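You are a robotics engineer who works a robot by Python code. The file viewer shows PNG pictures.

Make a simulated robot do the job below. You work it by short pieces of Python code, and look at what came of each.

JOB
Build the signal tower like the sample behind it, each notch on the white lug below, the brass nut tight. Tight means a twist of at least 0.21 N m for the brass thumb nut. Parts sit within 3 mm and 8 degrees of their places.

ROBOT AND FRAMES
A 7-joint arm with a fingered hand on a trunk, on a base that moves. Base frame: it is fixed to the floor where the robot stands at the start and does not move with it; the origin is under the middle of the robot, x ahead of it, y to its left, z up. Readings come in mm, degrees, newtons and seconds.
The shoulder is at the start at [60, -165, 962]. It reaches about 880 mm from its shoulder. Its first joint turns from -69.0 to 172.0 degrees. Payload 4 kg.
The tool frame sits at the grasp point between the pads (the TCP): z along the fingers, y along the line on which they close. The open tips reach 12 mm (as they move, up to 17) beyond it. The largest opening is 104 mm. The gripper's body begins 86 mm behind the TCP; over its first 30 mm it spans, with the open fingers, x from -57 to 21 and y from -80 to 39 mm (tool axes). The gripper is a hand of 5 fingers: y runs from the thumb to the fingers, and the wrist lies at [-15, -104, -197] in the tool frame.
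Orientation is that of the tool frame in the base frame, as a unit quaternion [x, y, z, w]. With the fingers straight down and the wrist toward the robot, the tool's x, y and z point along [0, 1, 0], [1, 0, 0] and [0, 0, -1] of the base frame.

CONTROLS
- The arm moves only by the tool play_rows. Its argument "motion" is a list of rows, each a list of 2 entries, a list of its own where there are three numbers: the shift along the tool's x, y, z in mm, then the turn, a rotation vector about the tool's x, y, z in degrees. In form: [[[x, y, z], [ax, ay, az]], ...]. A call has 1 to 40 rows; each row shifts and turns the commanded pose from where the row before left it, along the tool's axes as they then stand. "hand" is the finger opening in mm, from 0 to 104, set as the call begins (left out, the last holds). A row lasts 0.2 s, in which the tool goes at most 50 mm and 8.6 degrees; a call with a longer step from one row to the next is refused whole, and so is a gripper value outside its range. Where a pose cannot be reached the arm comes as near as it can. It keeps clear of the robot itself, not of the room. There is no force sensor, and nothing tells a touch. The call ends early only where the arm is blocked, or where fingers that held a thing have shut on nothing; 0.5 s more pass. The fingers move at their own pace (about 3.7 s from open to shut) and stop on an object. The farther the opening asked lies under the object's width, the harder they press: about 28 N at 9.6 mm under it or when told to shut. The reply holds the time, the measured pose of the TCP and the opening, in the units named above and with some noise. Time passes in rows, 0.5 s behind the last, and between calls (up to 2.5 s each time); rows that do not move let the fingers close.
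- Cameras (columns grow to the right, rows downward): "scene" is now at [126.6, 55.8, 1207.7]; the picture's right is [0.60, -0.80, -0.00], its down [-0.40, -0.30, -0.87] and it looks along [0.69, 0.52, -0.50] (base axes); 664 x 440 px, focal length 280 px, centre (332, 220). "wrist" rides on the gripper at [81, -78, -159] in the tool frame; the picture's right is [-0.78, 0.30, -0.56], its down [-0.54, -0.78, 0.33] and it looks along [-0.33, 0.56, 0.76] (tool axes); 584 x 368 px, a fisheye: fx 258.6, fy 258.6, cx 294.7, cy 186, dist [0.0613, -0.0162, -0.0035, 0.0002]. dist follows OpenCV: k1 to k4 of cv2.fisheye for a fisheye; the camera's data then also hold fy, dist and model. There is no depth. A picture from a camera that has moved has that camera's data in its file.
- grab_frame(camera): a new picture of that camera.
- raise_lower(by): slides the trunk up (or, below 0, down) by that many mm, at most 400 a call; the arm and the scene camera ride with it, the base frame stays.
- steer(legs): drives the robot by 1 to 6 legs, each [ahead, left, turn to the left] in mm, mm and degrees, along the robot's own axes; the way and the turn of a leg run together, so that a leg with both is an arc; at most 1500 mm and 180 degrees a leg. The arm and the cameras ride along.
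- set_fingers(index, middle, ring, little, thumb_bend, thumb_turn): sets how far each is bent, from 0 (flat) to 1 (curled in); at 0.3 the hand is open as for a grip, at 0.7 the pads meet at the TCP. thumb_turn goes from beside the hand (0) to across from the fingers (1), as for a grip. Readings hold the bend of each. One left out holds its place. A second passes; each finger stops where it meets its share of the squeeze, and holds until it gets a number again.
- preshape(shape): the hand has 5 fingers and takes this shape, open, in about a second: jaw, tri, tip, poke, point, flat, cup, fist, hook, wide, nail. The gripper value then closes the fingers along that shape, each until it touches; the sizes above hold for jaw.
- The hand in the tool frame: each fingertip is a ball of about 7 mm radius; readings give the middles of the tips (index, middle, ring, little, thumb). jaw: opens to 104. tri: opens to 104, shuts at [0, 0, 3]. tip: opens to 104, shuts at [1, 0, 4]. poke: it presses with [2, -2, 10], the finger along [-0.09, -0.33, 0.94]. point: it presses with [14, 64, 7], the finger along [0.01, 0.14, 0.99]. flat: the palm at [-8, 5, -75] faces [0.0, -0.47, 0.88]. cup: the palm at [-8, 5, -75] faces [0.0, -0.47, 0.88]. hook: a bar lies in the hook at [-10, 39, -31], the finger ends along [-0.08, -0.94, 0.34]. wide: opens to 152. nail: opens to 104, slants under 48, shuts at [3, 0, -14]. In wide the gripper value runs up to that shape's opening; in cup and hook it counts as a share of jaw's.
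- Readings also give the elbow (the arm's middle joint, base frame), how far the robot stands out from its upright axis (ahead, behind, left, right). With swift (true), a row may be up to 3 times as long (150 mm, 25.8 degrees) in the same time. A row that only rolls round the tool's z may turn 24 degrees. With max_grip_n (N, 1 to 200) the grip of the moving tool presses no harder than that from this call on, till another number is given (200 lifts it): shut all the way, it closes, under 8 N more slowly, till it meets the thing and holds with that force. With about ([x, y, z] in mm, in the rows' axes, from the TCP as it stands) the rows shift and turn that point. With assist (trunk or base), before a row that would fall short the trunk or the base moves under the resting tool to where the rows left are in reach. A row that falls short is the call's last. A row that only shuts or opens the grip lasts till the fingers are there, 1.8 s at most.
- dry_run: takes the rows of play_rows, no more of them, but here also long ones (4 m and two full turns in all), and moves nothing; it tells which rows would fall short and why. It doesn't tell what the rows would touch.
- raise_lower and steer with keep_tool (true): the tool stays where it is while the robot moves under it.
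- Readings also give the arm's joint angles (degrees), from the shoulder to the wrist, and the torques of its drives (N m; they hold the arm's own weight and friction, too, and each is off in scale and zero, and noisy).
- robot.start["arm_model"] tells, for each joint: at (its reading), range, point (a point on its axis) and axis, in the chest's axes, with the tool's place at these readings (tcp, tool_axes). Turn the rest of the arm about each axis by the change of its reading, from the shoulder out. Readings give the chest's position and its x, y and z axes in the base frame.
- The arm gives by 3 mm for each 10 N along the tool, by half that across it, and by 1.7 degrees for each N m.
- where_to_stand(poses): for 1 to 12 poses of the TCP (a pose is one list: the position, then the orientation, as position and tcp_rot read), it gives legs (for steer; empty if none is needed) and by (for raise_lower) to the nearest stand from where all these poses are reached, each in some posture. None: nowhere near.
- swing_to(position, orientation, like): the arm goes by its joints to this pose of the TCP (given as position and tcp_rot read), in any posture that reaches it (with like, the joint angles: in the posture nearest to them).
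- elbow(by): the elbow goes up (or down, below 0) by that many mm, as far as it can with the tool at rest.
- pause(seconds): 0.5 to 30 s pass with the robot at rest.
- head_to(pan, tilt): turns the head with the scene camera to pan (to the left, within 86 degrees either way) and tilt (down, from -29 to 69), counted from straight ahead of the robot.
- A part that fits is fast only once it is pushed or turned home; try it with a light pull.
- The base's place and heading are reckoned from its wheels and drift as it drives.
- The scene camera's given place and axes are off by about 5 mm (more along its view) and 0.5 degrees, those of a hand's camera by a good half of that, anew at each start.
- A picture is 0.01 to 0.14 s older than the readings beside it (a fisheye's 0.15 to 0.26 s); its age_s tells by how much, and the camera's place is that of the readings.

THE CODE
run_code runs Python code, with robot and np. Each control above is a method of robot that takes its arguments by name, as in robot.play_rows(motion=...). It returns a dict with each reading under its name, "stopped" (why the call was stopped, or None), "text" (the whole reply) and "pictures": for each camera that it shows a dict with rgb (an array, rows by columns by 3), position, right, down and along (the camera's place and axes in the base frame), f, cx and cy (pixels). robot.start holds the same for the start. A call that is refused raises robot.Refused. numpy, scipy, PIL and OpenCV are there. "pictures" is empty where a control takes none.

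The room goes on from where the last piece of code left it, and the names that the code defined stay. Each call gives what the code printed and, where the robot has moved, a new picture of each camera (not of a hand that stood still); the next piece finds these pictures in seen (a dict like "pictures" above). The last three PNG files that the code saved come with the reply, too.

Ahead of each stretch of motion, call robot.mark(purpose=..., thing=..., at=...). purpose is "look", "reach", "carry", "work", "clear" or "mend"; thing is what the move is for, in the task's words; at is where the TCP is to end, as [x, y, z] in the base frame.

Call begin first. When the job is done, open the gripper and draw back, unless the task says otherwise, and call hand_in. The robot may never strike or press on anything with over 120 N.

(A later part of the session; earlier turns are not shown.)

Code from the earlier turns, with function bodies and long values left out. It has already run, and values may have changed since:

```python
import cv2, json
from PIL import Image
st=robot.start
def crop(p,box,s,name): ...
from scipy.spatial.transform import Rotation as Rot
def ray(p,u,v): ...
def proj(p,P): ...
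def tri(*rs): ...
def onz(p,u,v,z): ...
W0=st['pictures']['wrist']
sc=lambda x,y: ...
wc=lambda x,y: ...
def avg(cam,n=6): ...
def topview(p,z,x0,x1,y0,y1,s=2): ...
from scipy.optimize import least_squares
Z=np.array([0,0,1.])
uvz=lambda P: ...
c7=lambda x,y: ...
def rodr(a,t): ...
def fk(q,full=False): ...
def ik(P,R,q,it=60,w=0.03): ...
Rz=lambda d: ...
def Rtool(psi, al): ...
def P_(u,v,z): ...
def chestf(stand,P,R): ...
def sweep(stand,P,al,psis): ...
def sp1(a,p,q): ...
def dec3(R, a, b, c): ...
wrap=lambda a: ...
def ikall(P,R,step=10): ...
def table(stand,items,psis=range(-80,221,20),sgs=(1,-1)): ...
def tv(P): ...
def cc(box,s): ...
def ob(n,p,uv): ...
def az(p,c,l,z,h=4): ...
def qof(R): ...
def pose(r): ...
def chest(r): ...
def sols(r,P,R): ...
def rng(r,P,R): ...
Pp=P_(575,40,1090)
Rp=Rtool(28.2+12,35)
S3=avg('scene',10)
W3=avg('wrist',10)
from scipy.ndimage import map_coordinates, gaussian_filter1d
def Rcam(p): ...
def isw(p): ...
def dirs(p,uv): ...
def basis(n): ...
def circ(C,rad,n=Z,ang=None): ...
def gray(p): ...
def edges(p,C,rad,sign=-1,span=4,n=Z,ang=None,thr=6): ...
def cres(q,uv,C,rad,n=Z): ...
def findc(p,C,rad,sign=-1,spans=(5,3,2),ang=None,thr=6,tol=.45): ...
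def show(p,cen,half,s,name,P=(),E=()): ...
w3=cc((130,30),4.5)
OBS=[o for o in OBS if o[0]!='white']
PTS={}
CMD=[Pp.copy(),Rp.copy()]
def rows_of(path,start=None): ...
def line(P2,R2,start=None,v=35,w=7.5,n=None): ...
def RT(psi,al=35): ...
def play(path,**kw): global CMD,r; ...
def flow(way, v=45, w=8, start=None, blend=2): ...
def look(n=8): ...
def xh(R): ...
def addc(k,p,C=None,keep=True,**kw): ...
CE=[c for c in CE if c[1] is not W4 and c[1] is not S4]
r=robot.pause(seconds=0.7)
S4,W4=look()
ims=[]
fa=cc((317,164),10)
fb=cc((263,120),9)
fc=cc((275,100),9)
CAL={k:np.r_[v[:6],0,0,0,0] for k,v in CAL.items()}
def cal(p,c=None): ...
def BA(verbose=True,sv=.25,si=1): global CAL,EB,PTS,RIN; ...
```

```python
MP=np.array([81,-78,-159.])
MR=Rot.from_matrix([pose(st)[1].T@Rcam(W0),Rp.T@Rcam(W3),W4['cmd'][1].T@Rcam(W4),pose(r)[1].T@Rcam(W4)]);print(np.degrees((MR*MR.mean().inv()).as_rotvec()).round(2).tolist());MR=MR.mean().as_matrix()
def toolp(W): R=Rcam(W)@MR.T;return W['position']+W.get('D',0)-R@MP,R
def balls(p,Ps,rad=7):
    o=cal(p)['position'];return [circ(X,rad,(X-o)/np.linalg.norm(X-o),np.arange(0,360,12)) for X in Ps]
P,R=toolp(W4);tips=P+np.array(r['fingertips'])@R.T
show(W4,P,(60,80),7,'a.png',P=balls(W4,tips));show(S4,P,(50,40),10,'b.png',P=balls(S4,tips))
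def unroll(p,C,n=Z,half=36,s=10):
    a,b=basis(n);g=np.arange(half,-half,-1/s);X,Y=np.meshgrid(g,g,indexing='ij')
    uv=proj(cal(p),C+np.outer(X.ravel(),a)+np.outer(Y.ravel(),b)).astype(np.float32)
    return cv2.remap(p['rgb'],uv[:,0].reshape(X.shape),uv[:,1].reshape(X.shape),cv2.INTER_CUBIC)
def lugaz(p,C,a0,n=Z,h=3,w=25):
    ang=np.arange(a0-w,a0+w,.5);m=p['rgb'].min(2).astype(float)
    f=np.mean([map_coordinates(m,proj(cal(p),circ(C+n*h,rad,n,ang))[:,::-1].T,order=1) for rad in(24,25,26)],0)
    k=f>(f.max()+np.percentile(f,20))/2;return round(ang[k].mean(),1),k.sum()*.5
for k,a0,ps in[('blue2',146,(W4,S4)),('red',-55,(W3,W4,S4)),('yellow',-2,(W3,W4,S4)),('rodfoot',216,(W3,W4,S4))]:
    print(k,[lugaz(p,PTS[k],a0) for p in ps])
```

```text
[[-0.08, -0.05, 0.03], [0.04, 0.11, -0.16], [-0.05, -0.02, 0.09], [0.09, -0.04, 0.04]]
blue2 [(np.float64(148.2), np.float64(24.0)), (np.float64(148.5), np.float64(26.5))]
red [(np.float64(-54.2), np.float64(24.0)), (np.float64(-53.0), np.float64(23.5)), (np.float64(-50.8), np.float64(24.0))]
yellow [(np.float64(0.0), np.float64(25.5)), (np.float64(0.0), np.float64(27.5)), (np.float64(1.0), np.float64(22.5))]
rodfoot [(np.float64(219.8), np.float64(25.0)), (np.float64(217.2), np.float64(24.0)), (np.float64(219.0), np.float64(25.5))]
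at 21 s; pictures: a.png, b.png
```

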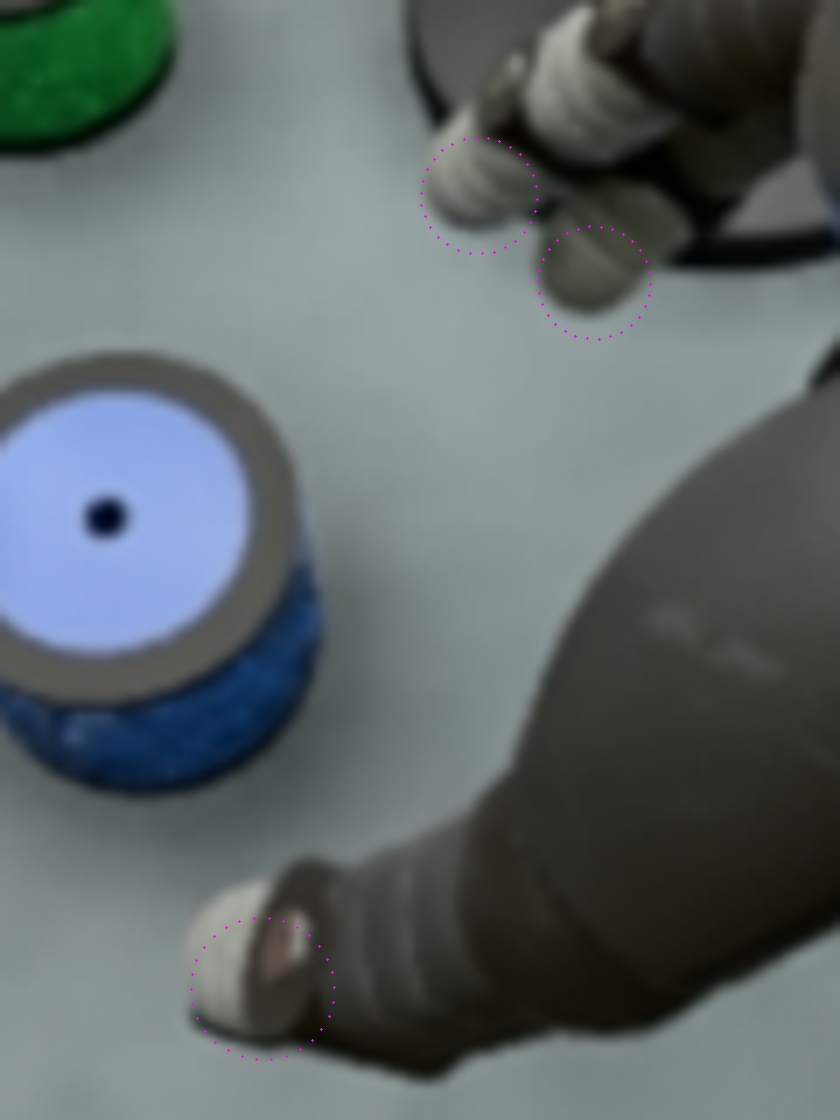

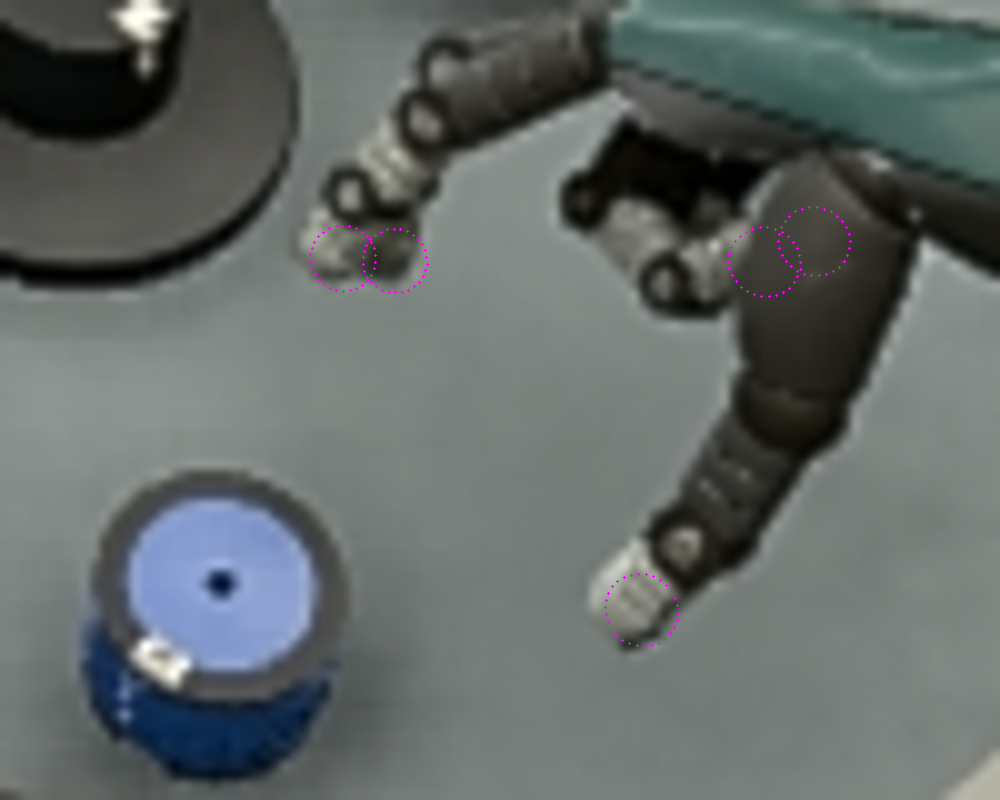

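```python
DT=np.array([1.6,1.8,-.4])   # seen fingertip offset in the tool frame
B=PTS['blue2'].copy();Rg=RT(5)
GC=np.array([-.4,0,3.4])+DT   # grip centre in the tool frame
G=B-Z*18-Rg@GC
robot.mark(purpose='reach',thing='blue lamp module',at=G.tolist())
play(flow([(G+Z*48,Rg),(G,Rg)],v=25))
play([tuple(CMD)],hand=42)
print(r['fingertips'])
S5,W5=look();ims=[]
for p in(W5,S5): addc('blue2',p,keep=False);addc('red',p,keep=False)
show(W5,B,80,6,'a.png');show(S5,B,45,10,'b.png')
```

```text
t 23.1 stopped None pos [453.  419.4 823.2] err [-0.9  1.5 -1.7] rot err [0.  0.  0.1] w 82.1 q [-40.6, 13.8, 44.1, 126.9, 73.4, -66.8, -2.8] chest z 1197.0
t 24.6 stopped None pos [453.  419.3 823.3] err [-0.9  1.4 -1.6] rot err [ 0.   0.1 -0. ] w 43.0 q [-40.6, 13.8, 44.1, 126.9, 73.4, -66.8, -2.8] chest z 1197.0
[[8.9, 29.2, 3.8], [-8.6, 29.5, 4.2], [-24.9, -6.9, -62.0], [-35.6, -8.1, -67.1], [-0.6, -33.8, 3.1]]
cam in reading frame [  78.89  -78.12 -159.58]  in cmd frame [  79.23  -77.98 -157.38]
blue2 True [598.7 153.9 841.2] 20.47 55 0.15 [ 1.1 -2.6  0. ]
red True [557.1 237.3 841.2] 20.57 55 0.1 [ 1.7 -3.1  0. ]
blue2 False [598.1 156.8 841.2] 20.71 55 0.12 [-0.9 -0.3  0. ]
red False [556.9 240.8 841.2] 20.71 55 0.11 [-0.1 -0.1  0. ]
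at 25 s; pictures: scene, wrist, a.png, b.png
```

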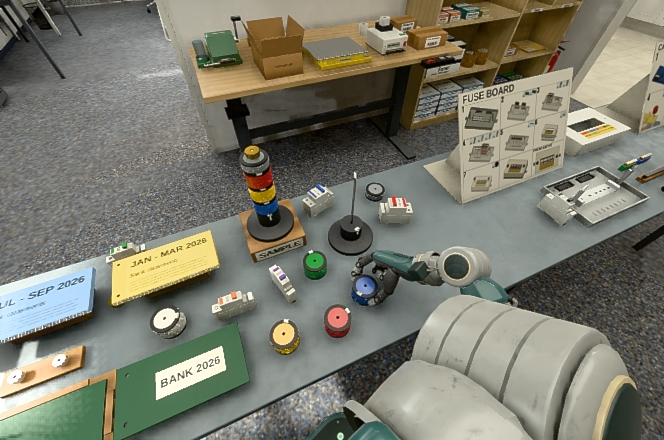

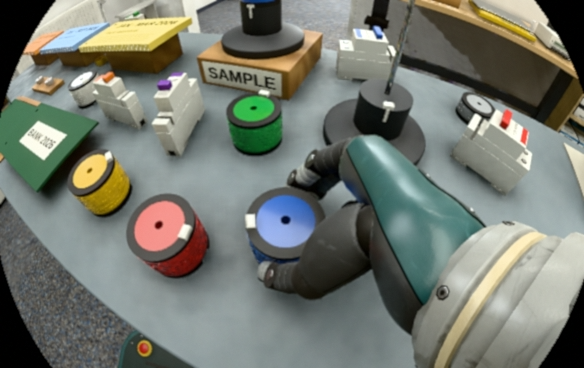

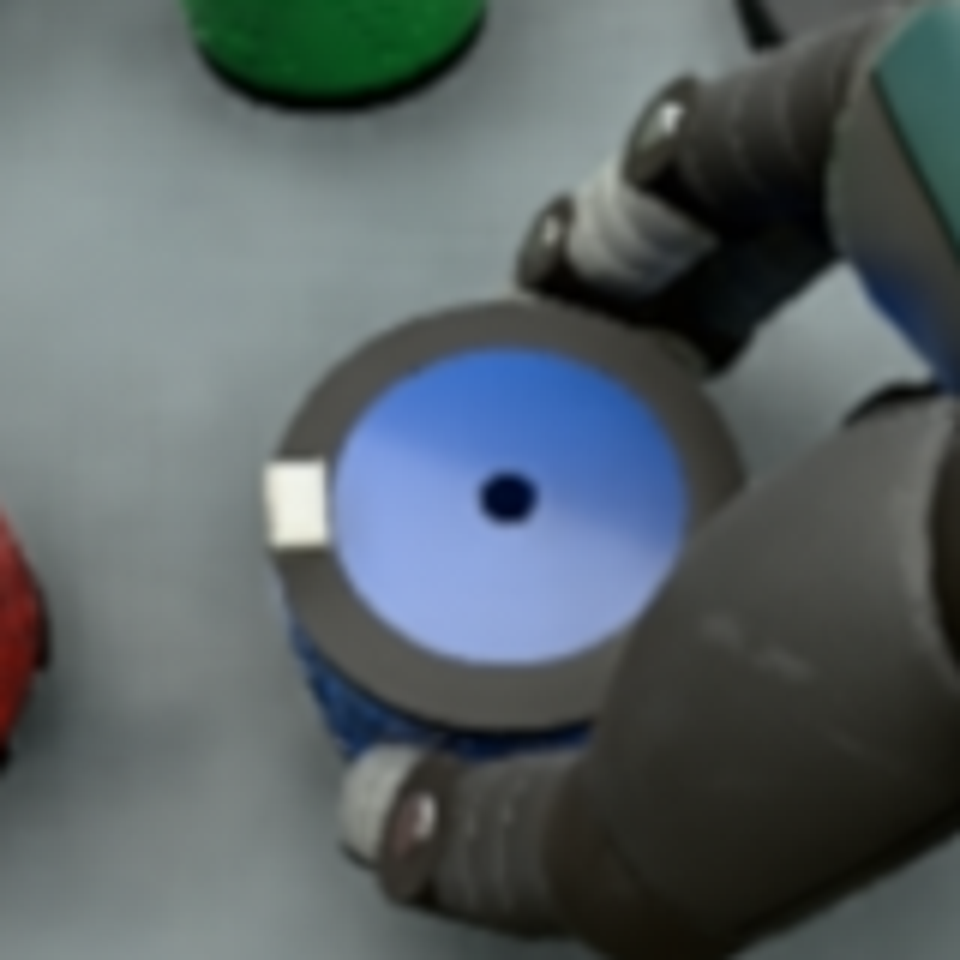

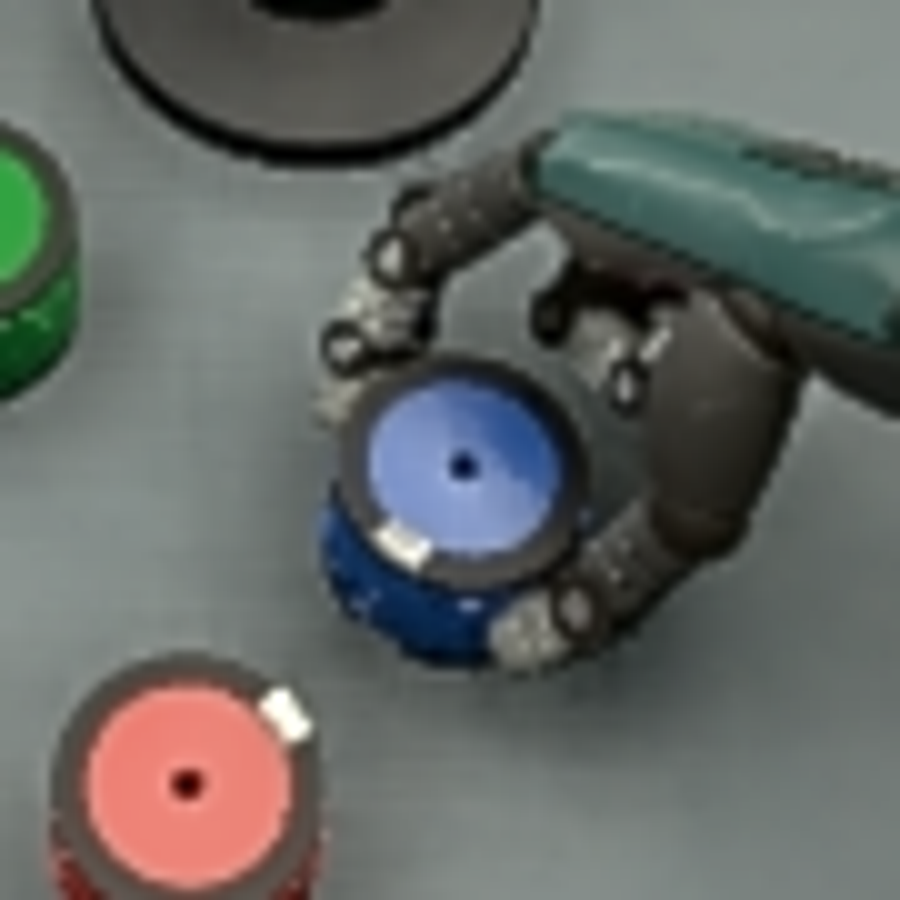

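```python
ims=[]
for k in('red','yellow','green','cap'): addc(k,W5)
W3['cmd']=(Pp.copy(),Rp.copy())
BA(False,2.0)
def rep(Ws):
    with np.printoptions(precision=2):
        for W in Ws:
            P,R=W['cmd'];print('given-cmd',W['position']-P-R@MP,'fitted-cmd',W['position']+W.get('D',0)-P-R@MP,'rot',np.degrees(Rot.from_matrix(Rcam(W)@(R@MR).T).as_rotvec()),'read-cmd',(pose(W['r'])[0]-P) if 'r' in W else '')
rep([W3,W4,W5])
for k in('red','rodfoot','tip_corner','blue2'):print(k,PTS[k])
```

```text
red True [557.1 237.3 841.2] 20.57 55 0.1 [ 1.7 -3.1  0. ]
yellow True [568.3 347.6 841.2] 20.77 55 0.1 [ 1.9 -3.6  0. ]
green True [700.3 233.2 841.2] 20.62 60 0.13 [ 0.9 -3.6  0. ]
cap True [872.  -22.9 826.3] 20.76 60 0.06 [ 0.  -2.9  0. ]
cost 101.87891466338752 {'w': array([ 2.53,  2.27, -0.57, -0.06,  0.17, -0.08, -0.11, -0.13,  0.88, -0.16]), 's': array([-2.05,  1.87,  8.56,  0.16,  0.03, -0.46, -0.45, -0.12, -0.65,  0.  ])} [ 20.48 840.35   0.14   0.2 ]
sd [1.54 1.66 2.21 0.12 0.15 0.12 0.24 0.62 0.47 0.19 1.14 1.94 2.37 0.12 0.16 0.11 0.31 0.52 0.66 0.01 0.07 2.19 0.02 0.03]
wrist view shifts [array([-0.46, -0.23, -0.36]), array([ 0.53, -0.03, -0.23]), array([ 0.9 , -0.29, -0.36]), array([ 0.77, -2.24,  0.11]), array([-1.01,  1.09,  1.02])]
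given-cmd [ 1.39 -0.54  0.1 ] fitted-cmd [ 0.93 -0.77 -0.27] rot [0.13 0.02 0.15] read-cmd 
given-cmd [ 0.22 -0.01  0.77] fitted-cmd [ 0.99 -2.25  0.89] rot [-0.02 -0.   -0.11] read-cmd [ 1.46 -1.11  1.58]
given-cmd [ 0.3  -0.43 -2.34] fitted-cmd [-0.71  0.66 -1.32] rot [-0.14  0.06 -0.09] read-cmd [-0.86  1.37 -1.64]
red [376.3 474.  840.3]
rodfoot [612.5 457.9 858.7]
tip_corner [ 613.8  458.4 1023.3]
blue2 [452.9 419.4 840.3]
at 25 s; pictures: none, as the robot has not moved
```

```python
def held(W,Cg,ng,spans=(3,2,1.5),ang=None):
    # inner disc of the held part, in the (calibrated) camera frame
    q=cal(W);C=Cg.copy();n=ng.copy()
    for sp in spans:
        E=edges(W,C,RIN,-1,sp,n=n,ang=np.arange(0,360,3) if ang is None else ang,thr=2.5);a,b=basis(n)
        nn=lambda x:(n+a*x[3]+b*x[4])/np.linalg.norm(n+a*x[3]+b*x[4])
        s=least_squares(lambda x:np.r_[cres(q,E,x[:3],RIN,nn(x))-EB[1],x[3:]*.5],np.r_[C,0,0],loss='cauchy',f_scale=.2);C=s.x[:3];n=nn(s.x)
    k=np.abs(s.fun[:-2])<.5
    return C,n,E[k],s.fun[:-2][k].std()
def tocam(W,C,n): q=cal(W);R=np.c_[q['right'],q['down'],q['along']];return R.T@(C-q['position']),R.T@n
def fromcam(W,c,m): q=cal(W);R=np.c_[q['right'],q['down'],q['along']];return q['position']+R@c,R@m
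np.set_printoptions(precision=2,suppress=True,linewidth=180)
C,n,E,sd=held(W5,PTS['blue2'],Z);print(C,np.degrees(n[:2]),len(E),sd)
_,C5,_,_=findc(W5,PTS['blue2'],RIN);print(C5,findc(S5,PTS['blue2'],RIN)[1],lugaz(W5,C5,148),lugaz(W5,PTS['rodfoot'],218))
HC=tocam(W5,C5,Z)
P,R=pose(r);HT=R.T@(C5-P);print('top in tool',HT)
ROD=PTS['tip_corner'].copy()
for u,v,ps in[(680,125,35),(690,110,35),(700,100,35),(690,100,45),(700,90,45),(670,120,25)]:
    R=RT(ps);P=P_(u,v,1085)-R@HT;q=dict(cal(W5));q['position']=P+R@MP;q['right'],q['down'],q['along']=(R@MR).T
    print(u,v,ps,proj(q,[ROD,ROD-Z*60,PTS['rodfoot']]).round().tolist())
```

```text
[452.77 419.74 840.11] [ 0.53 -0.37] 111 0.14571653841504925
[452.69 419.65 840.35] [452.03 419.12 840.35] (np.float64(146.5), np.float64(24.5)) (np.float64(218.2), np.float64(25.0))
top in tool [ 10.17  -0.08 -13.69]
680 125 35 [[360.0, 218.0], [349.0, 242.0], [335.0, 269.0]]
690 110 35 [[343.0, 213.0], [334.0, 238.0], [324.0, 266.0]]
700 100 35 [[328.0, 211.0], [322.0, 236.0], [315.0, 265.0]]
690 100 45 [[345.0, 213.0], [336.0, 238.0], [325.0, 266.0]]
700 90 45 [[331.0, 210.0], [325.0, 235.0], [316.0, 263.0]]
670 120 25 [[353.0, 199.0], [343.0, 225.0], [331.0, 256.0]]
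at 25 s; pictures: none, as the robot has not moved
```

```python
im=W5['rgb'].copy();im=cv2.resize(im,None,fx=2,fy=2)
for (u,v,ps),col in zip([(745,60,35),(755,55,45),(765,58,55),(775,60,75)],[(255,0,0),(0,255,0),(255,255,0),(255,0,255)]):
    R=RT(ps);P=P_(u,v,1080)-R@HT;q=dict(cal(W5));q['position']=P+R@MP;q['right'],q['down'],q['along']=(R@MR).T
    uv=proj(q,[ROD,ROD-Z*60,PTS['rodfoot']]);print(u,v,ps,uv.round().tolist());cv2.polylines(im,[(uv*2).astype(int)],False,col,2)
Image.fromarray(im).save('a.png')
```

```text
745 60 35 [[268.0, 205.0], [272.0, 231.0], [276.0, 261.0]]
755 55 45 [[266.0, 202.0], [270.0, 229.0], [274.0, 259.0]]
765 58 55 [[267.0, 204.0], [271.0, 231.0], [275.0, 260.0]]
775 60 75 [[276.0, 201.0], [278.0, 228.0], [281.0, 258.0]]
at 25 s; pictures: a.png
```

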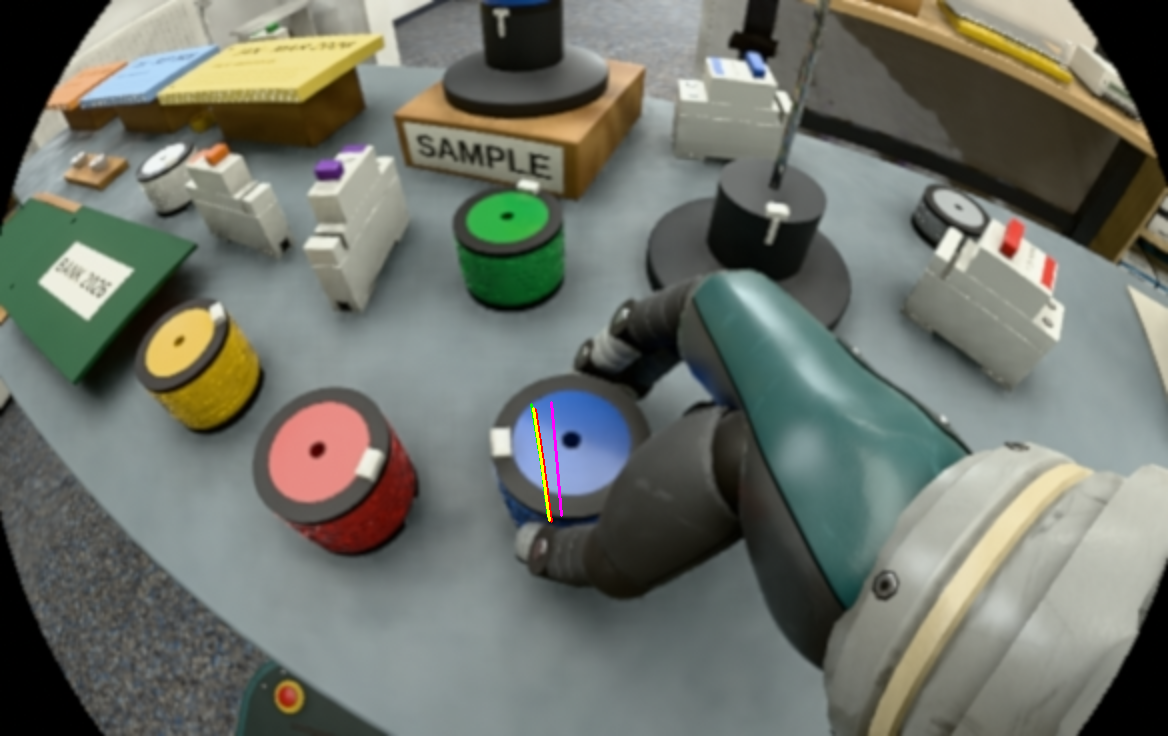

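```python
def at(top,psi,al=35,tilt=None):
    R=RT(psi,al) if tilt is None else tilt@RT(psi,al);return (np.array(top)-R@HT,R)
ROD=np.r_[(PTS['rodfoot'][:2]*2+PTS['tip_corner'][:2])/3,1023.5]
PSI=5+218.5-147.3
way=[at(C5+Z*45,5),at(P_(640,140,1078),50),at(ROD+Z*68,PSI),at(ROD+Z*49,PSI)]
robot.mark(purpose='carry',thing='blue lamp module',at=at(np.r_[ROD[:2],898.5],PSI)[0].tolist())
path=flow(way);play(path+[path[-1]])
print(r['fingertips'])
S6,W6=look()
crop(W6,(0,0,584,368),2,'a.png');show(S6,ROD-Z*20,(50,60),8,'b.png')
```

```text
t 28.5 stopped None pos [ 613.6  458.  1056.8] err [ 0.24 -0.24  1.35] rot err [-0.2   0.05 -0.12] w 46.4 q [-42.4, 108.6, 27.0, 73.6, 155.7, -91.4, -57.6] chest z 1198.1
[[9.4, 28.3, 4.4], [-9.6, 28.5, 4.5], [-24.9, -5.3, -65.4], [-37.5, -6.6, -71.0], [-0.3, -34.5, 2.2]]
cam in reading frame [  80.8   -79.45 -159.  ]  in cmd frame [  81.43  -79.23 -160.46]
at 29 s; pictures: scene, wrist, a.png, b.png
```

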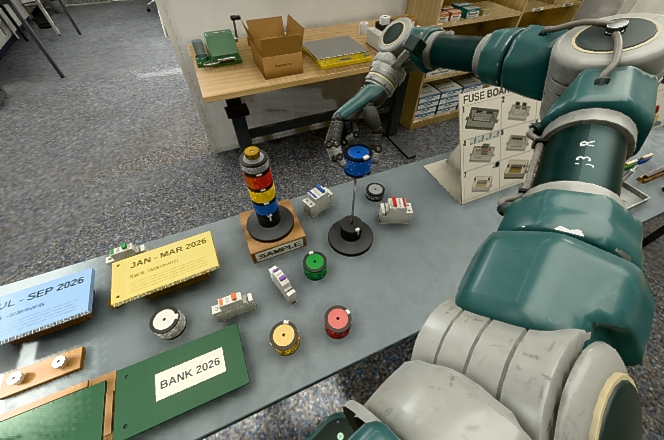

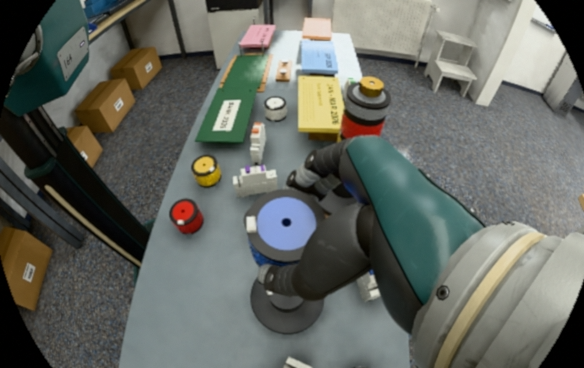

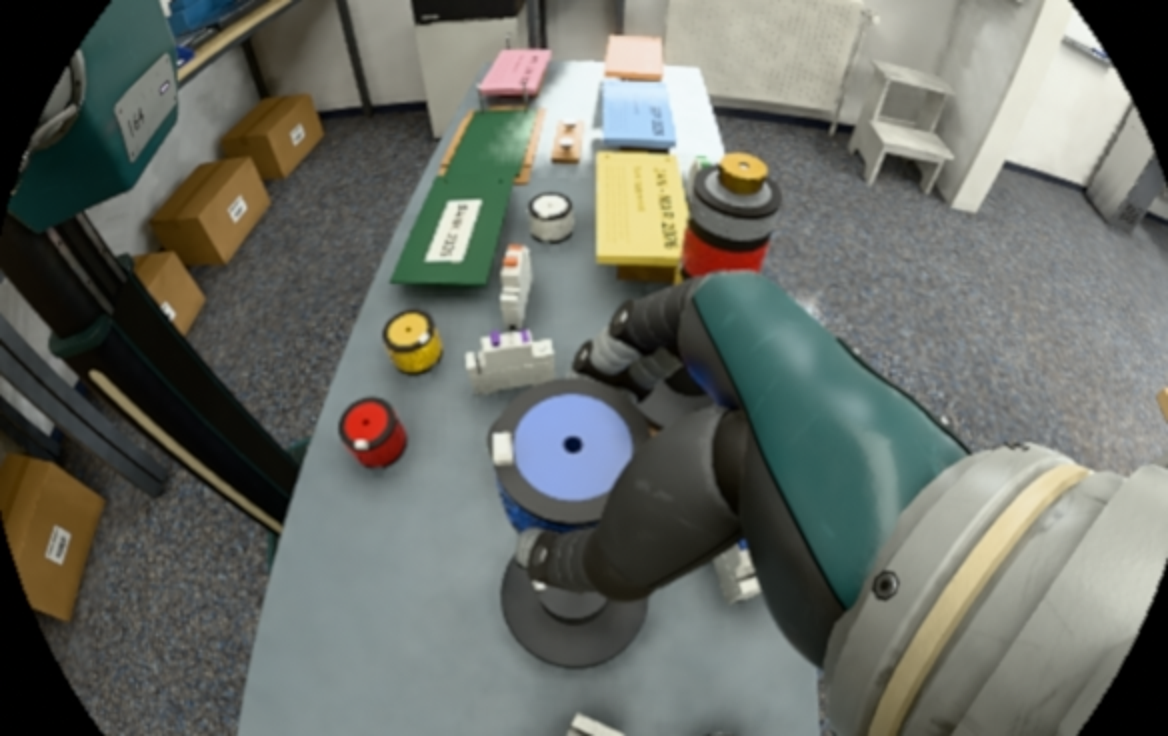

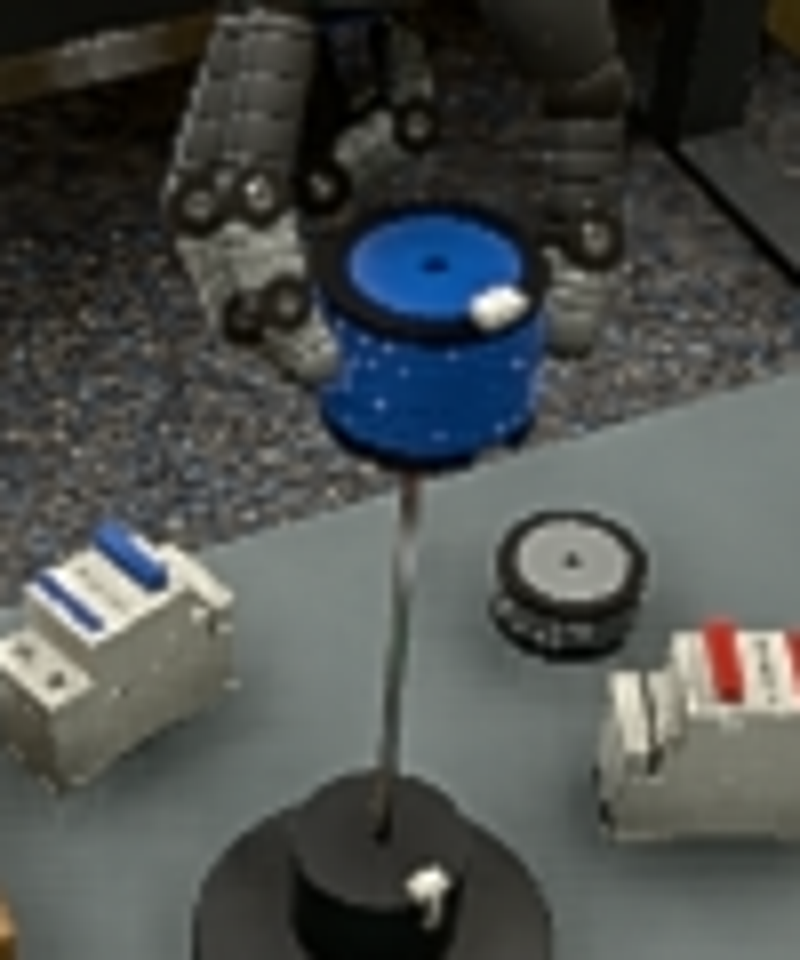

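```python
def gray(p):
    if 'g' not in p: p['g']=p['rgb'].astype(float)@[.3,.55,.15]
    return p['g']
def farang(p,C,w=80,near=False):
    d=C-p['position'];a=np.degrees(np.arctan2(d[1],d[0]))+(180 if near else 0);return np.arange(a-w,a+w+1,4)
def arc(p,C,rad,sign,ang,span=3,thr=5):
    E=edges(p,C,rad,sign,span,ang=ang,thr=thr);q=cal(p)
    s=least_squares(lambda x:np.r_[cres(q,E,C+np.r_[x[:2],0],rad+x[2]),x*.1],np.zeros(3),loss='cauchy',f_scale=.2);k=np.abs(s.fun[:-3])<.35
    return E[k],s.x
XE=[]  # (circle name, picture, edges)
ims=[]
Cf=np.r_[ROD[:2],808];Cb=np.r_[ROD[:2],858.5];Ct=np.r_[ROD[:2],800.4]
def fl(p,far,near,bossn):
    Es=[];d=Cf-p['position'];a=np.degrees(np.arctan2(d[1],d[0]))
    for nm,C,rad,sg,angs in(('ftop',Cf,60,1,far),('fbot',Ct,60,1,near),('boss',Cb,28,-1,bossn)):
        if not len(angs): continue
        E,x=arc(p,C,rad,sg,a+np.array(angs));print(nm,len(E),x);XE.append((nm,p,E));Es.append(E)
    ims.append(show(p,Cf+Z*15,55,3.6,None,E=Es))
A=lambda *r_:np.concatenate([np.arange(a,b+1,4) for a,b in r_])
fl(S3,A((-85,-40),(40,85)),A((95,265)),A((100,180),(235,260)))
fl(S6,A((-85,-40),(40,85)),A((95,265)),A((100,180),(235,260)))
fl(W3,A((-85,-45),(45,85)),A((95,195)),A((100,135),(190,260)))
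fl(W4,A((40,85)),A((95,115)),A((100,150)))
fl(W5,A((-80,-50),(45,80)),A((95,135),(235,265)),A((100,170),(215,260)))
fl(W6,A((65,85),(-88,-84)),A((95,265)),[])
Image.fromarray(np.vstack([np.hstack(ims[:3]),np.hstack(ims[3:])])).save('a.png')
show(S6,(252,155),22,12,'b.png');show(W6,(370,92),30,12,'c.png')
```

```text
ftop 24 [-0.78 -0.66  0.35]
fbot 43 [-0.93 -0.59  0.01]
boss 26 [-1.66 -0.06 -0.65]
ftop 24 [ 0.14 -0.75 -0.08]
fbot 43 [-0.57 -0.66  0.41]
boss 23 [-2.26  0.09 -1.62]
ftop 22 [-0.17  0.04 -0.26]
fbot 26 [-0.67 -0.09  0.27]
boss 25 [-1.07 -1.21 -0.53]
ftop 12 [ 0.15  0.3  -0.01]
fbot 6 [0.61 1.74 0.29]
boss 10 [-1.13 -1.39 -0.1 ]
ftop 17 [1.01 0.26 0.28]
fbot 12 [-0.25 -0.24  0.34]
boss 21 [-2.26 -1.07 -1.11]
ftop 7 [-0.41 -0.23  1.9 ]
fbot 33 [-1.66 -2.24 -0.1 ]
at 29 s; pictures: a.png, b.png, c.png
```

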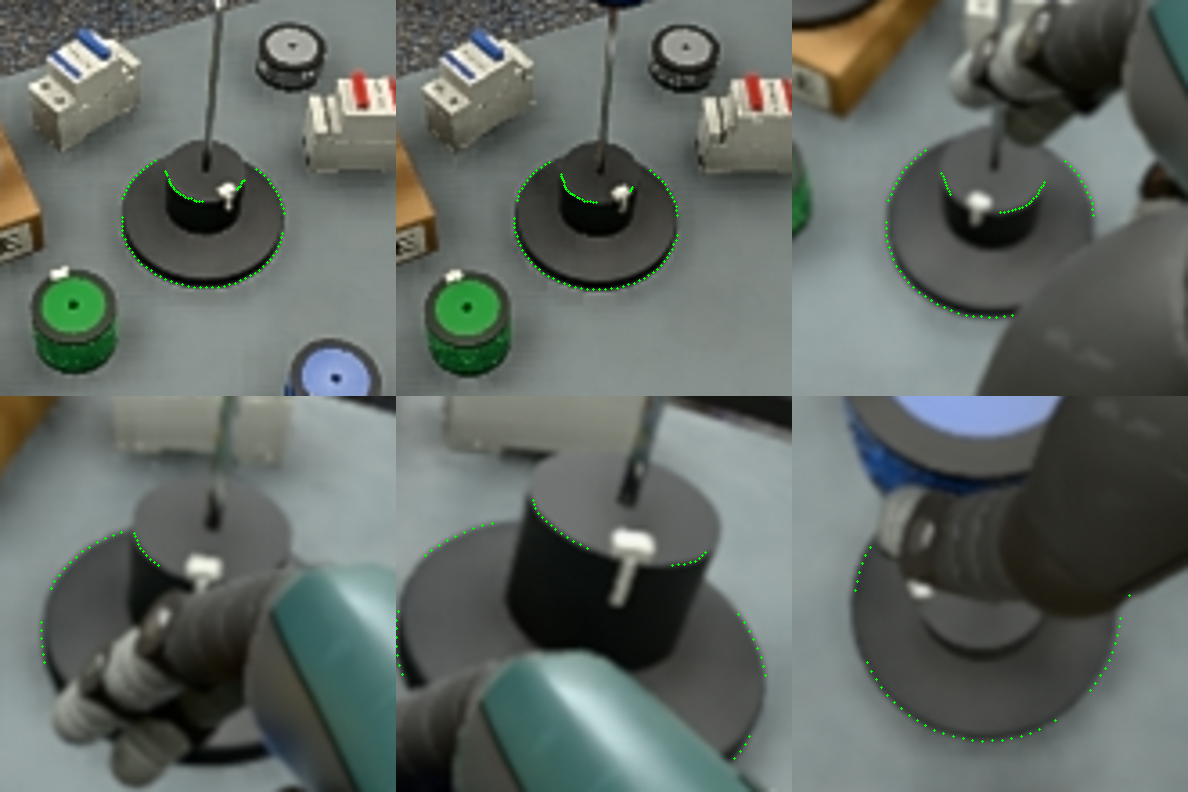

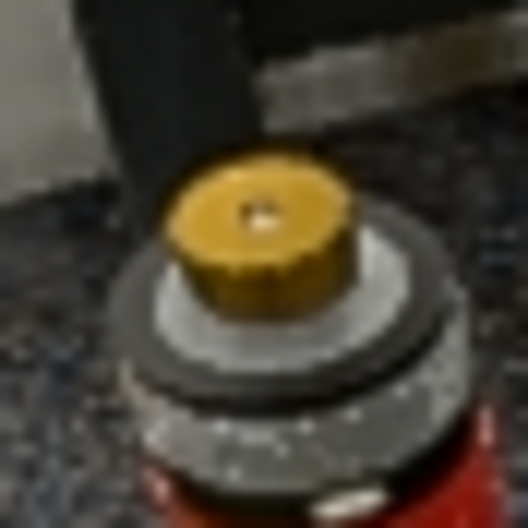

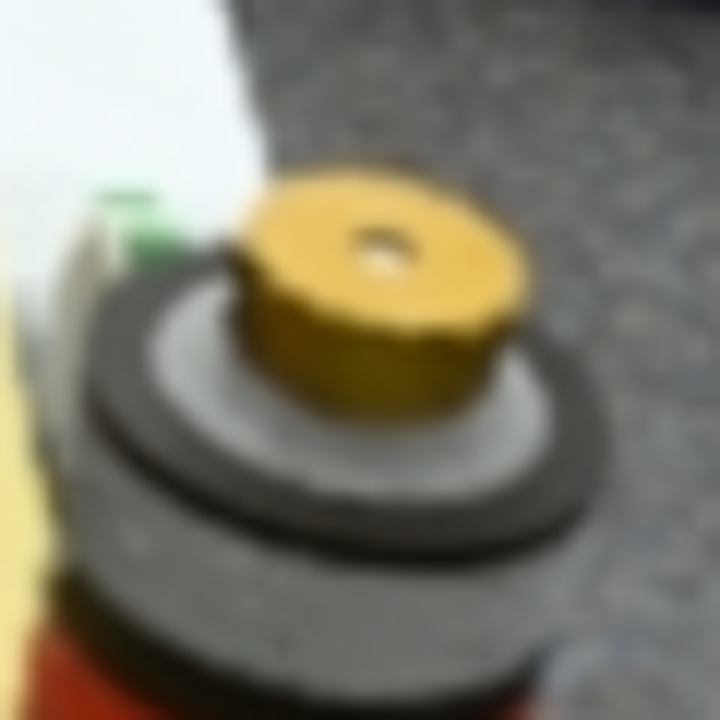

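```python
ims=[]
for k in('red','yellow','white'): addc(k,W6);addc(k,S6)
for k in('green','cap'): addc(k,S6)
f1=cc((230,133),12);f2=cc((340,62),12)
SN,e=tri(ray(cal(S6),*f1(260,213)),ray(cal(W6),*f2(383,250)),ray(cal(W3),*w3(492,70)));print(SN,uvz(SN),e)
PTS['scap']=SN-Z*16
for p in(S3,S6,W3,W6): addc('scap',p,ang=farang(p,SN,105,True),spans=(3,2))
Cg,ng=fromcam(W6,*HC)
C6,n6,EW,sd=held(W6,Cg,ng);print('held',Cg,C6,np.degrees(ng[:2]),np.degrees(n6[:2]),len(EW),sd)
def heldS(S,C,n):
    S2_=dict(S);S2_['g']=S['rgb'].max(2).astype(float)*.5+gray(S)*.5
    E,C2,rad,sd=findc(S2_,C,RIN);print('scene held',C2,rad,len(E),sd);return E
ES=heldS(S6,C6,n6)
ims+= [show(W6,C6,40,2.5,None,E=[EW]),show(S6,C6,20,5,None,E=[ES])]
Image.fromarray(np.hstack(ims[-6:])).save('a.png')
def rodline(p,zs,sign):
    q=cal(p);g=gray(p);out=[]
    for z in zs:
        u,v=proj(q,np.r_[ROD[:2],z])[0];us=u+np.arange(-3,3.01,.1);f=sign*map_coordinates(g,[np.full(len(us),v),us],order=1)
        bg=max(f[:5].mean(),f[-5:].mean());w=np.clip(f-bg,0,None)
        if w.max()>15: out.append(((w*us).sum()/w.sum(),v))
    return np.array(out)
RL=[(p,rodline(p,zs,sg)) for p in(S3,S4) for zs,sg in((np.arange(915,995,6),-1),(np.arange(1013,1022,2),1))]+[(W3,rodline(W3,np.arange(1014,1022,2),1))]
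def lres(q,uv,xy):
    m=np.cross(Z,np.r_[xy,0]-q['position']);m/=np.linalg.norm(m);return dirs(q,uv)@m*q['f']
for p,uv in RL: print(lres(cal(p),uv,ROD[:2]))
BP=np.array([ROD[0],ROD[1],808,800.4,858,60,28])
def BA2(HE=(),verbose=False):
    global CAL,PTS,RIN,EB,BP
    names=sorted({c[0] for c in CE}|{o[0] for o in OBS});mods=[n for n in names if n.rstrip('23') in('blue','red','yellow','green','white')]
    pics=[]
    for _,p,_ in CE+OBS+XE:
        if not any(p is q for q in pics): pics.append(p)
    x0=[]
    for n in names: x0+=list(PTS[n] if n in PTS else tri(*[ray(cal(p),*uv) for k,p,uv in OBS if k==n])[0])
    N=len(x0);M=6*len(pics);x0=np.r_[CAL['w'],CAL['s'],RIN,PTS['red'][2],EB,BP,x0,np.zeros(M),np.ravel([np.r_[h[0],0,0] for h in HE])]
    pw=np.array([3,3,4,.3,.3,.3,.2,.6,.6,.2]);ps=np.array([5,5,8,.5,.5,.5,.2,.6,.6,.01])
    sg=np.concatenate([[1.5]*3+[.12]*3 if isw(p) else [.2]*3+[.02]*3 for p in pics])
    def f(x,det=False):
        c={'w':x[:10],'s':x[10:20]};b=x[24:31];P=dict(zip(names,x[31:31+N].reshape(-1,3)));D=x[31+N:31+N+M].reshape(-1,6);H=x[31+N+M:].reshape(-1,5)
        qs={id(p):cal(p,c,d) for p,d in zip(pics,D)}
        o=[x[:10]/pw,x[10:20]/ps,x[22:24]/.15,D.ravel()/sg,[(P[m][2]-x[21])/.05 for m in mods],(P['rodfoot'][:2]-b[:2])/.3];dd=[]
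        for k,p,E in CE:
            e=cres(qs[id(p)],E[::2],P[k],x[20])-x[22+isw(p)];o.append(e/.25);dd.append((k,isw(p),round(np.sqrt((e**2).mean()),2)))
        for k,p,E in XE:
            z,rad={'ftop':(b[2],b[5]),'fbot':(b[3],b[5]),'boss':(b[4],b[6])}[k]
            e=cres(qs[id(p)],E,np.r_[b[:2],z],rad);o.append(e/(.5 if k=='boss' else .3));dd.append((k,isw(p),round(np.sqrt((e**2).mean()),2)))
        for p,uv in RL: e=lres(qs[id(p)],uv,b[:2]);o.append(e/.4);dd.append(('rod',isw(p),round(e.mean(),2)))
        for h,y in zip(HE,H):
            n=np.r_[np.radians(y[3:]),1];n/=np.linalg.norm(n);o.append(y[3:]/5)
            for p,E in h[1:]: e=cres(qs[id(p)],E[::2],y[:3],x[20],n)-x[22+isw(p)];o.append(e/.25);dd.append(('held',isw(p),round(np.sqrt((e**2).mean()),2)))
        for k,p,uv in OBS:
            e=proj(qs[id(p)],P[k])[0]-uv;o.append(e/(.8 if 'corner' in k else .3));dd.append((k,isw(p),round(np.linalg.norm(e),2)))
        return (dd,D,H) if det else np.concatenate(o)
    s=least_squares(f,x0,loss='soft_l1',f_scale=3,max_nfev=15);x=s.x
    CAL={'w':x[:10],'s':x[10:20]};PTS.update(zip(names,x[31:31+N].reshape(-1,3)));RIN=x[20];EB=x[22:24];BP=x[24:31]
    cov=np.linalg.inv(s.jac.T@s.jac);dd,D,H=f(x,True)
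    print('cost',s.cost,CAL,x[20:24],'\nbase',BP)
    for p,d in zip(pics,D):
        p['D6']=d;p['D']=d[:3]
        if verbose: print(isw(p),d)
    if verbose:
        for n in sorted({d[0] for d in dd}): print(n,PTS.get(n,''),[float(d[2]) for d in dd if d[0]==n])
    for i,h in enumerate(H):
        j=31+N+M+5*i;L=np.zeros((2,len(x)));L[0,j]=L[1,j+1]=1;L[0,24]=L[1,25]=-1;L[0,j+3]=L[1,j+4]=-np.radians(40)
        print('held top-rod',h[:2]-BP[:2],'z',h[2],'tilt',h[3:],'bottom-rod',L@x,'sd',np.sqrt(np.diag(L@cov@L.T)))
    return H
def cal(p,c=None,d=None):
    if d is None: d=p.get('D6',np.r_[p.get('D',np.zeros(3)),0,0,0])
    c=(c or CAL)['w' if isw(p) else 's']
    if 'R0' not in p: p['R0']=Rcam(p)
    R=cv2.Rodrigues(np.radians(d[3:]))[0]@p['R0'];q=dict(p);q['position']=p['position']+R@c[:3]+d[:3];R=R@cv2.Rodrigues(np.radians(c[3:6]))[0]
    q['right'],q['down'],q['along']=R.T
    q['f']=p['f']*(1+c[6]/100);q['cx']=p['cx']+c[7];q['cy']=p['cy']+c[8]
    if isw(p): q['fy']=q['f'];q['dist']=p['dist']+np.array([c[9]/100,0,0,0])
    return q
import time;t=time.time()
HE=[(C6,(W6,EW),(S6,ES))];H=BA2(HE,True);print(time.time()-t)
```

```text
red True [551.58 240.64 840.35] 21.4 54 0.08 [-3.88 -1.29  0.  ]
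red False [555.39 240.   840.35] 20.67 57 0.14 [-0.22 -0.06  0.  ]
yellow True [563.68 351.97 840.36] 21.44 57 0.08 [-3.81 -0.6   0.  ]
yellow False [567.2  350.7  840.36] 20.86 58 0.13 [-0.1  -0.05  0.  ]
white True [688.8  565.64 840.34] 21.47 60 0.04 [-3.34 -0.19  0.  ]
white False [691.76 564.17 840.34] 21.07 57 0.1 [-0.04 -0.1   0.  ]
green False [699.68 235.21 840.36] 20.88 55 0.11 [ 0.1  -0.11  0.  ]
cap False [870.8  -22.71 825.63] 20.95 60 0.06 [-0.   -0.35  0.  ]
[ 602.31  663.04 1073.14] [ 844.14  299.72 1073.14] [0.8, 1.0, 1.4]
scap False [ 843.52  300.64 1057.14] 20.2 53 0.12 [-0.98  0.51  0.  ]
scap False [ 843.92  300.35 1057.14] 20.7 53 0.08 [-0.49  0.45  0.  ]
scap True [ 843.67  298.23 1057.14] 20.63 53 0.05 [ 0.29 -1.54  0.  ]
scap True [ 843.11  299.83 1057.14] 20.63 53 0.07 [-0.96 -0.39  0.  ]
held [ 612.42  457.14 1073.81] [ 613.78  456.09 1073.45] [0.25 0.01] [2.87 1.14] 99 0.10651602651441192
scene held [ 615.66  456.39 1073.45] 20.738463452475806 60 0.12127073740695005
[-0.14 -0.2  -0.34 -0.26 -0.15 -0.15 -0.24 -0.28 -0.33 -0.43 -0.3  -0.32 -0.33 -0.44]
[ 0.14  0.42  0.15 -0.01 -0.02]
[-0.31 -0.26 -0.21 -0.22 -0.01 -0.04 -0.19 -0.37 -0.35 -0.39 -0.46 -0.31 -0.15 -0.22]
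[-0.04 -0.01  0.    0.05  0.13]
[-0.51 -0.59 -0.61 -0.64]
cost 234.67388216889947 {'w': array([ 2.78,  1.89, -2.53,  0.13,  0.34, -0.12,  0.14,  0.38,  0.12, -0.11]), 's': array([-0.69,  1.56,  6.44,  0.16,  0.11, -0.49, -0.21,  0.95, -0.3 , -0.  ])} [ 20.44 841.48   0.17   0.23] 
base [613.32 457.97 809.19 801.14 858.25  60.34  27.51]
False [ 0.   -0.02  0.02  0.   -0.   -0.01]
True [-1.42 -0.26  0.41  0.03 -0.1   0.03]
False [-0.04  0.07 -0.02  0.    0.01  0.01]
True [-0.   -0.11 -0.66 -0.03 -0.07 -0.03]
False [ 0.04 -0.05 -0.01 -0.01 -0.   -0.  ]
True [ 0.19 -0.33 -0.14 -0.03 -0.01 -0.03]
True [ 1.44 -2.35  0.34  0.09  0.11  0.01]
False [-0.05 -0.    0.03 -0.01  0.   -0.  ]
True [-0.42  1.2   0.64  0.15  0.09  0.02]
True [ 0.09  0.81 -0.47  0.05 -0.23 -0.02]
False [ 0.04  0.02 -0.02  0.   -0.    0.  ]
bcorner [337.66 962.54 869.51] [0.17, 0.23, 0.28, 0.88]
bcorner2 [ 426.22 1011.06  874.2 ] [0.15, 0.44, 0.28, 0.37]
blue [468.18 369.88 841.47] [0.1, 0.1, 0.09]
blue2 [453.35 419.27 841.47] [0.13, 0.12]
blug [594.11 443.11 862.48] [0.12, 0.15, 0.1]
boss  [0.16, 0.25, 0.14, 0.13, 0.19]
cap [780.95 392.25 824.99] [0.08, 0.1, 0.07, 0.09, 0.06]
fbot  [0.11, 0.09, 0.14, 0.36, 0.13, 0.18]
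ftop  [0.11, 0.12, 0.14, 0.09, 0.17, 0.87]
green [505.89 538.19 841.47] [0.14, 0.13, 0.09, 0.13, 0.15, 0.12]
held  [0.14, 0.17]
nut [379.63 966.56 818.44] [0.05, 0.2, 0.11, 0.08]
red [376.63 473.94 841.5 ] [0.12, 0.1, 0.16, 0.13, 0.15, 0.11, 0.19, 0.17]
rod  [-0.16, 0.21, -0.14, 0.1, -0.3]
rodfoot [613.3  458.03 859.75] [0.22, 0.23, 0.16]
scap [ 602.78  663.9  1058.11] [0.19, 0.1, 0.13, 0.1]
thr_corner [ 613.57  456.62 1010.91] [0.87, 0.69, 0.75]
tip_corner [ 613.77  458.5  1025.16] [0.44, 0.3]
white [343.54 823.82 841.46] [0.1, 0.07, 0.14, 0.1, 0.11, 0.05, 0.06, 0.11, 0.07, 0.12]
ycorner [351.01 923.02 869.98] [1.12, 2.13, 0.44, 0.67]
ycorner2 [445.17 977.18 871.32] [0.87, 0.41, 0.51, 0.36]
yellow [334.66 577.07 841.49] [0.15, 0.09, 0.08, 0.13, 0.07, 0.15, 0.1]
yhole [368.46 918.91 873.11] [0.11, 0.16, 0.12, 0.15]
yhole2 [438.34 960.15 872.13] [0.11, 0.14, 0.02, 0.04]
held top-rod [ 2.02 -1.47] z 1075.1361609871906 tilt [1.79 1.21] bottom-rod [ 0.77 -2.31] sd [0.35 0.29]
11.57811951637268
at 29 s; pictures: a.png
```

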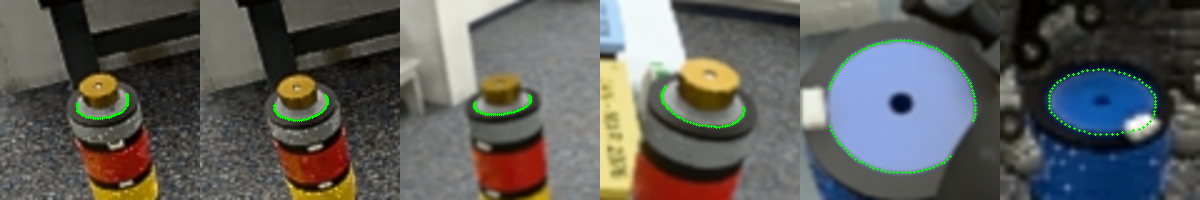

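```python
XE=[x for x in XE if x[1] is not W6];ROD=np.r_[BP[:2],1025.2];Cf=np.r_[BP[:2],BP[2]];Ct=np.r_[BP[:2],BP[3]];ims=[]
fl(W6,A((66,86)),A((95,265)),[])
H=BA2(HE)
def nrm(t): n=np.r_[np.radians(t),1];return n/np.linalg.norm(n)
def cyl(C,n,h=40,ro=27.5): return [circ(C,ro,n),circ(C,RIN,n),circ(C-n*h,ro,n,np.arange(0,360,3)),circ(C,3.3,n,np.arange(0,360,20))]
C6=H[0][:3];n6=nrm(H[0][3:]);_,C5,_,_=findc(W5,PTS['blue2'],RIN)
a=show(W5,(285,232),52,6.5,None,P=cyl(C5,Z));b=show(W6,(285,232),52,6.5,None,P=cyl(C6,n6));Image.fromarray(np.hstack([a,b])).save('a.png')
show(S6,C6-Z*25,28,16,'b.png',P=cyl(C6,n6)+[np.array([np.r_[BP[:2],z] for z in range(960,1080,3)])])
```

```text
ftop 6 [-0.81  0.47  0.6 ]
fbot 43 [-0.95 -0.89  0.31]
cost 210.5863573333395 {'w': array([ 2.88,  2.29, -2.55,  0.14,  0.27, -0.09,  0.09, -0.01,  0.14, -0.16]), 's': array([-1.32,  1.07,  6.1 ,  0.14,  0.08, -0.45, -0.16,  0.24, -0.38,  0.  ])} [ 20.42 841.71   0.17   0.24] 
base [612.71 457.02 809.85 802.1  858.78  60.26  27.39]
held top-rod [ 3.04 -0.93] z 1075.0293324696995 tilt [1.79 1.21] bottom-rod [ 1.79 -1.78] sd [0.35 0.29]
at 29 s; pictures: a.png, b.png
```

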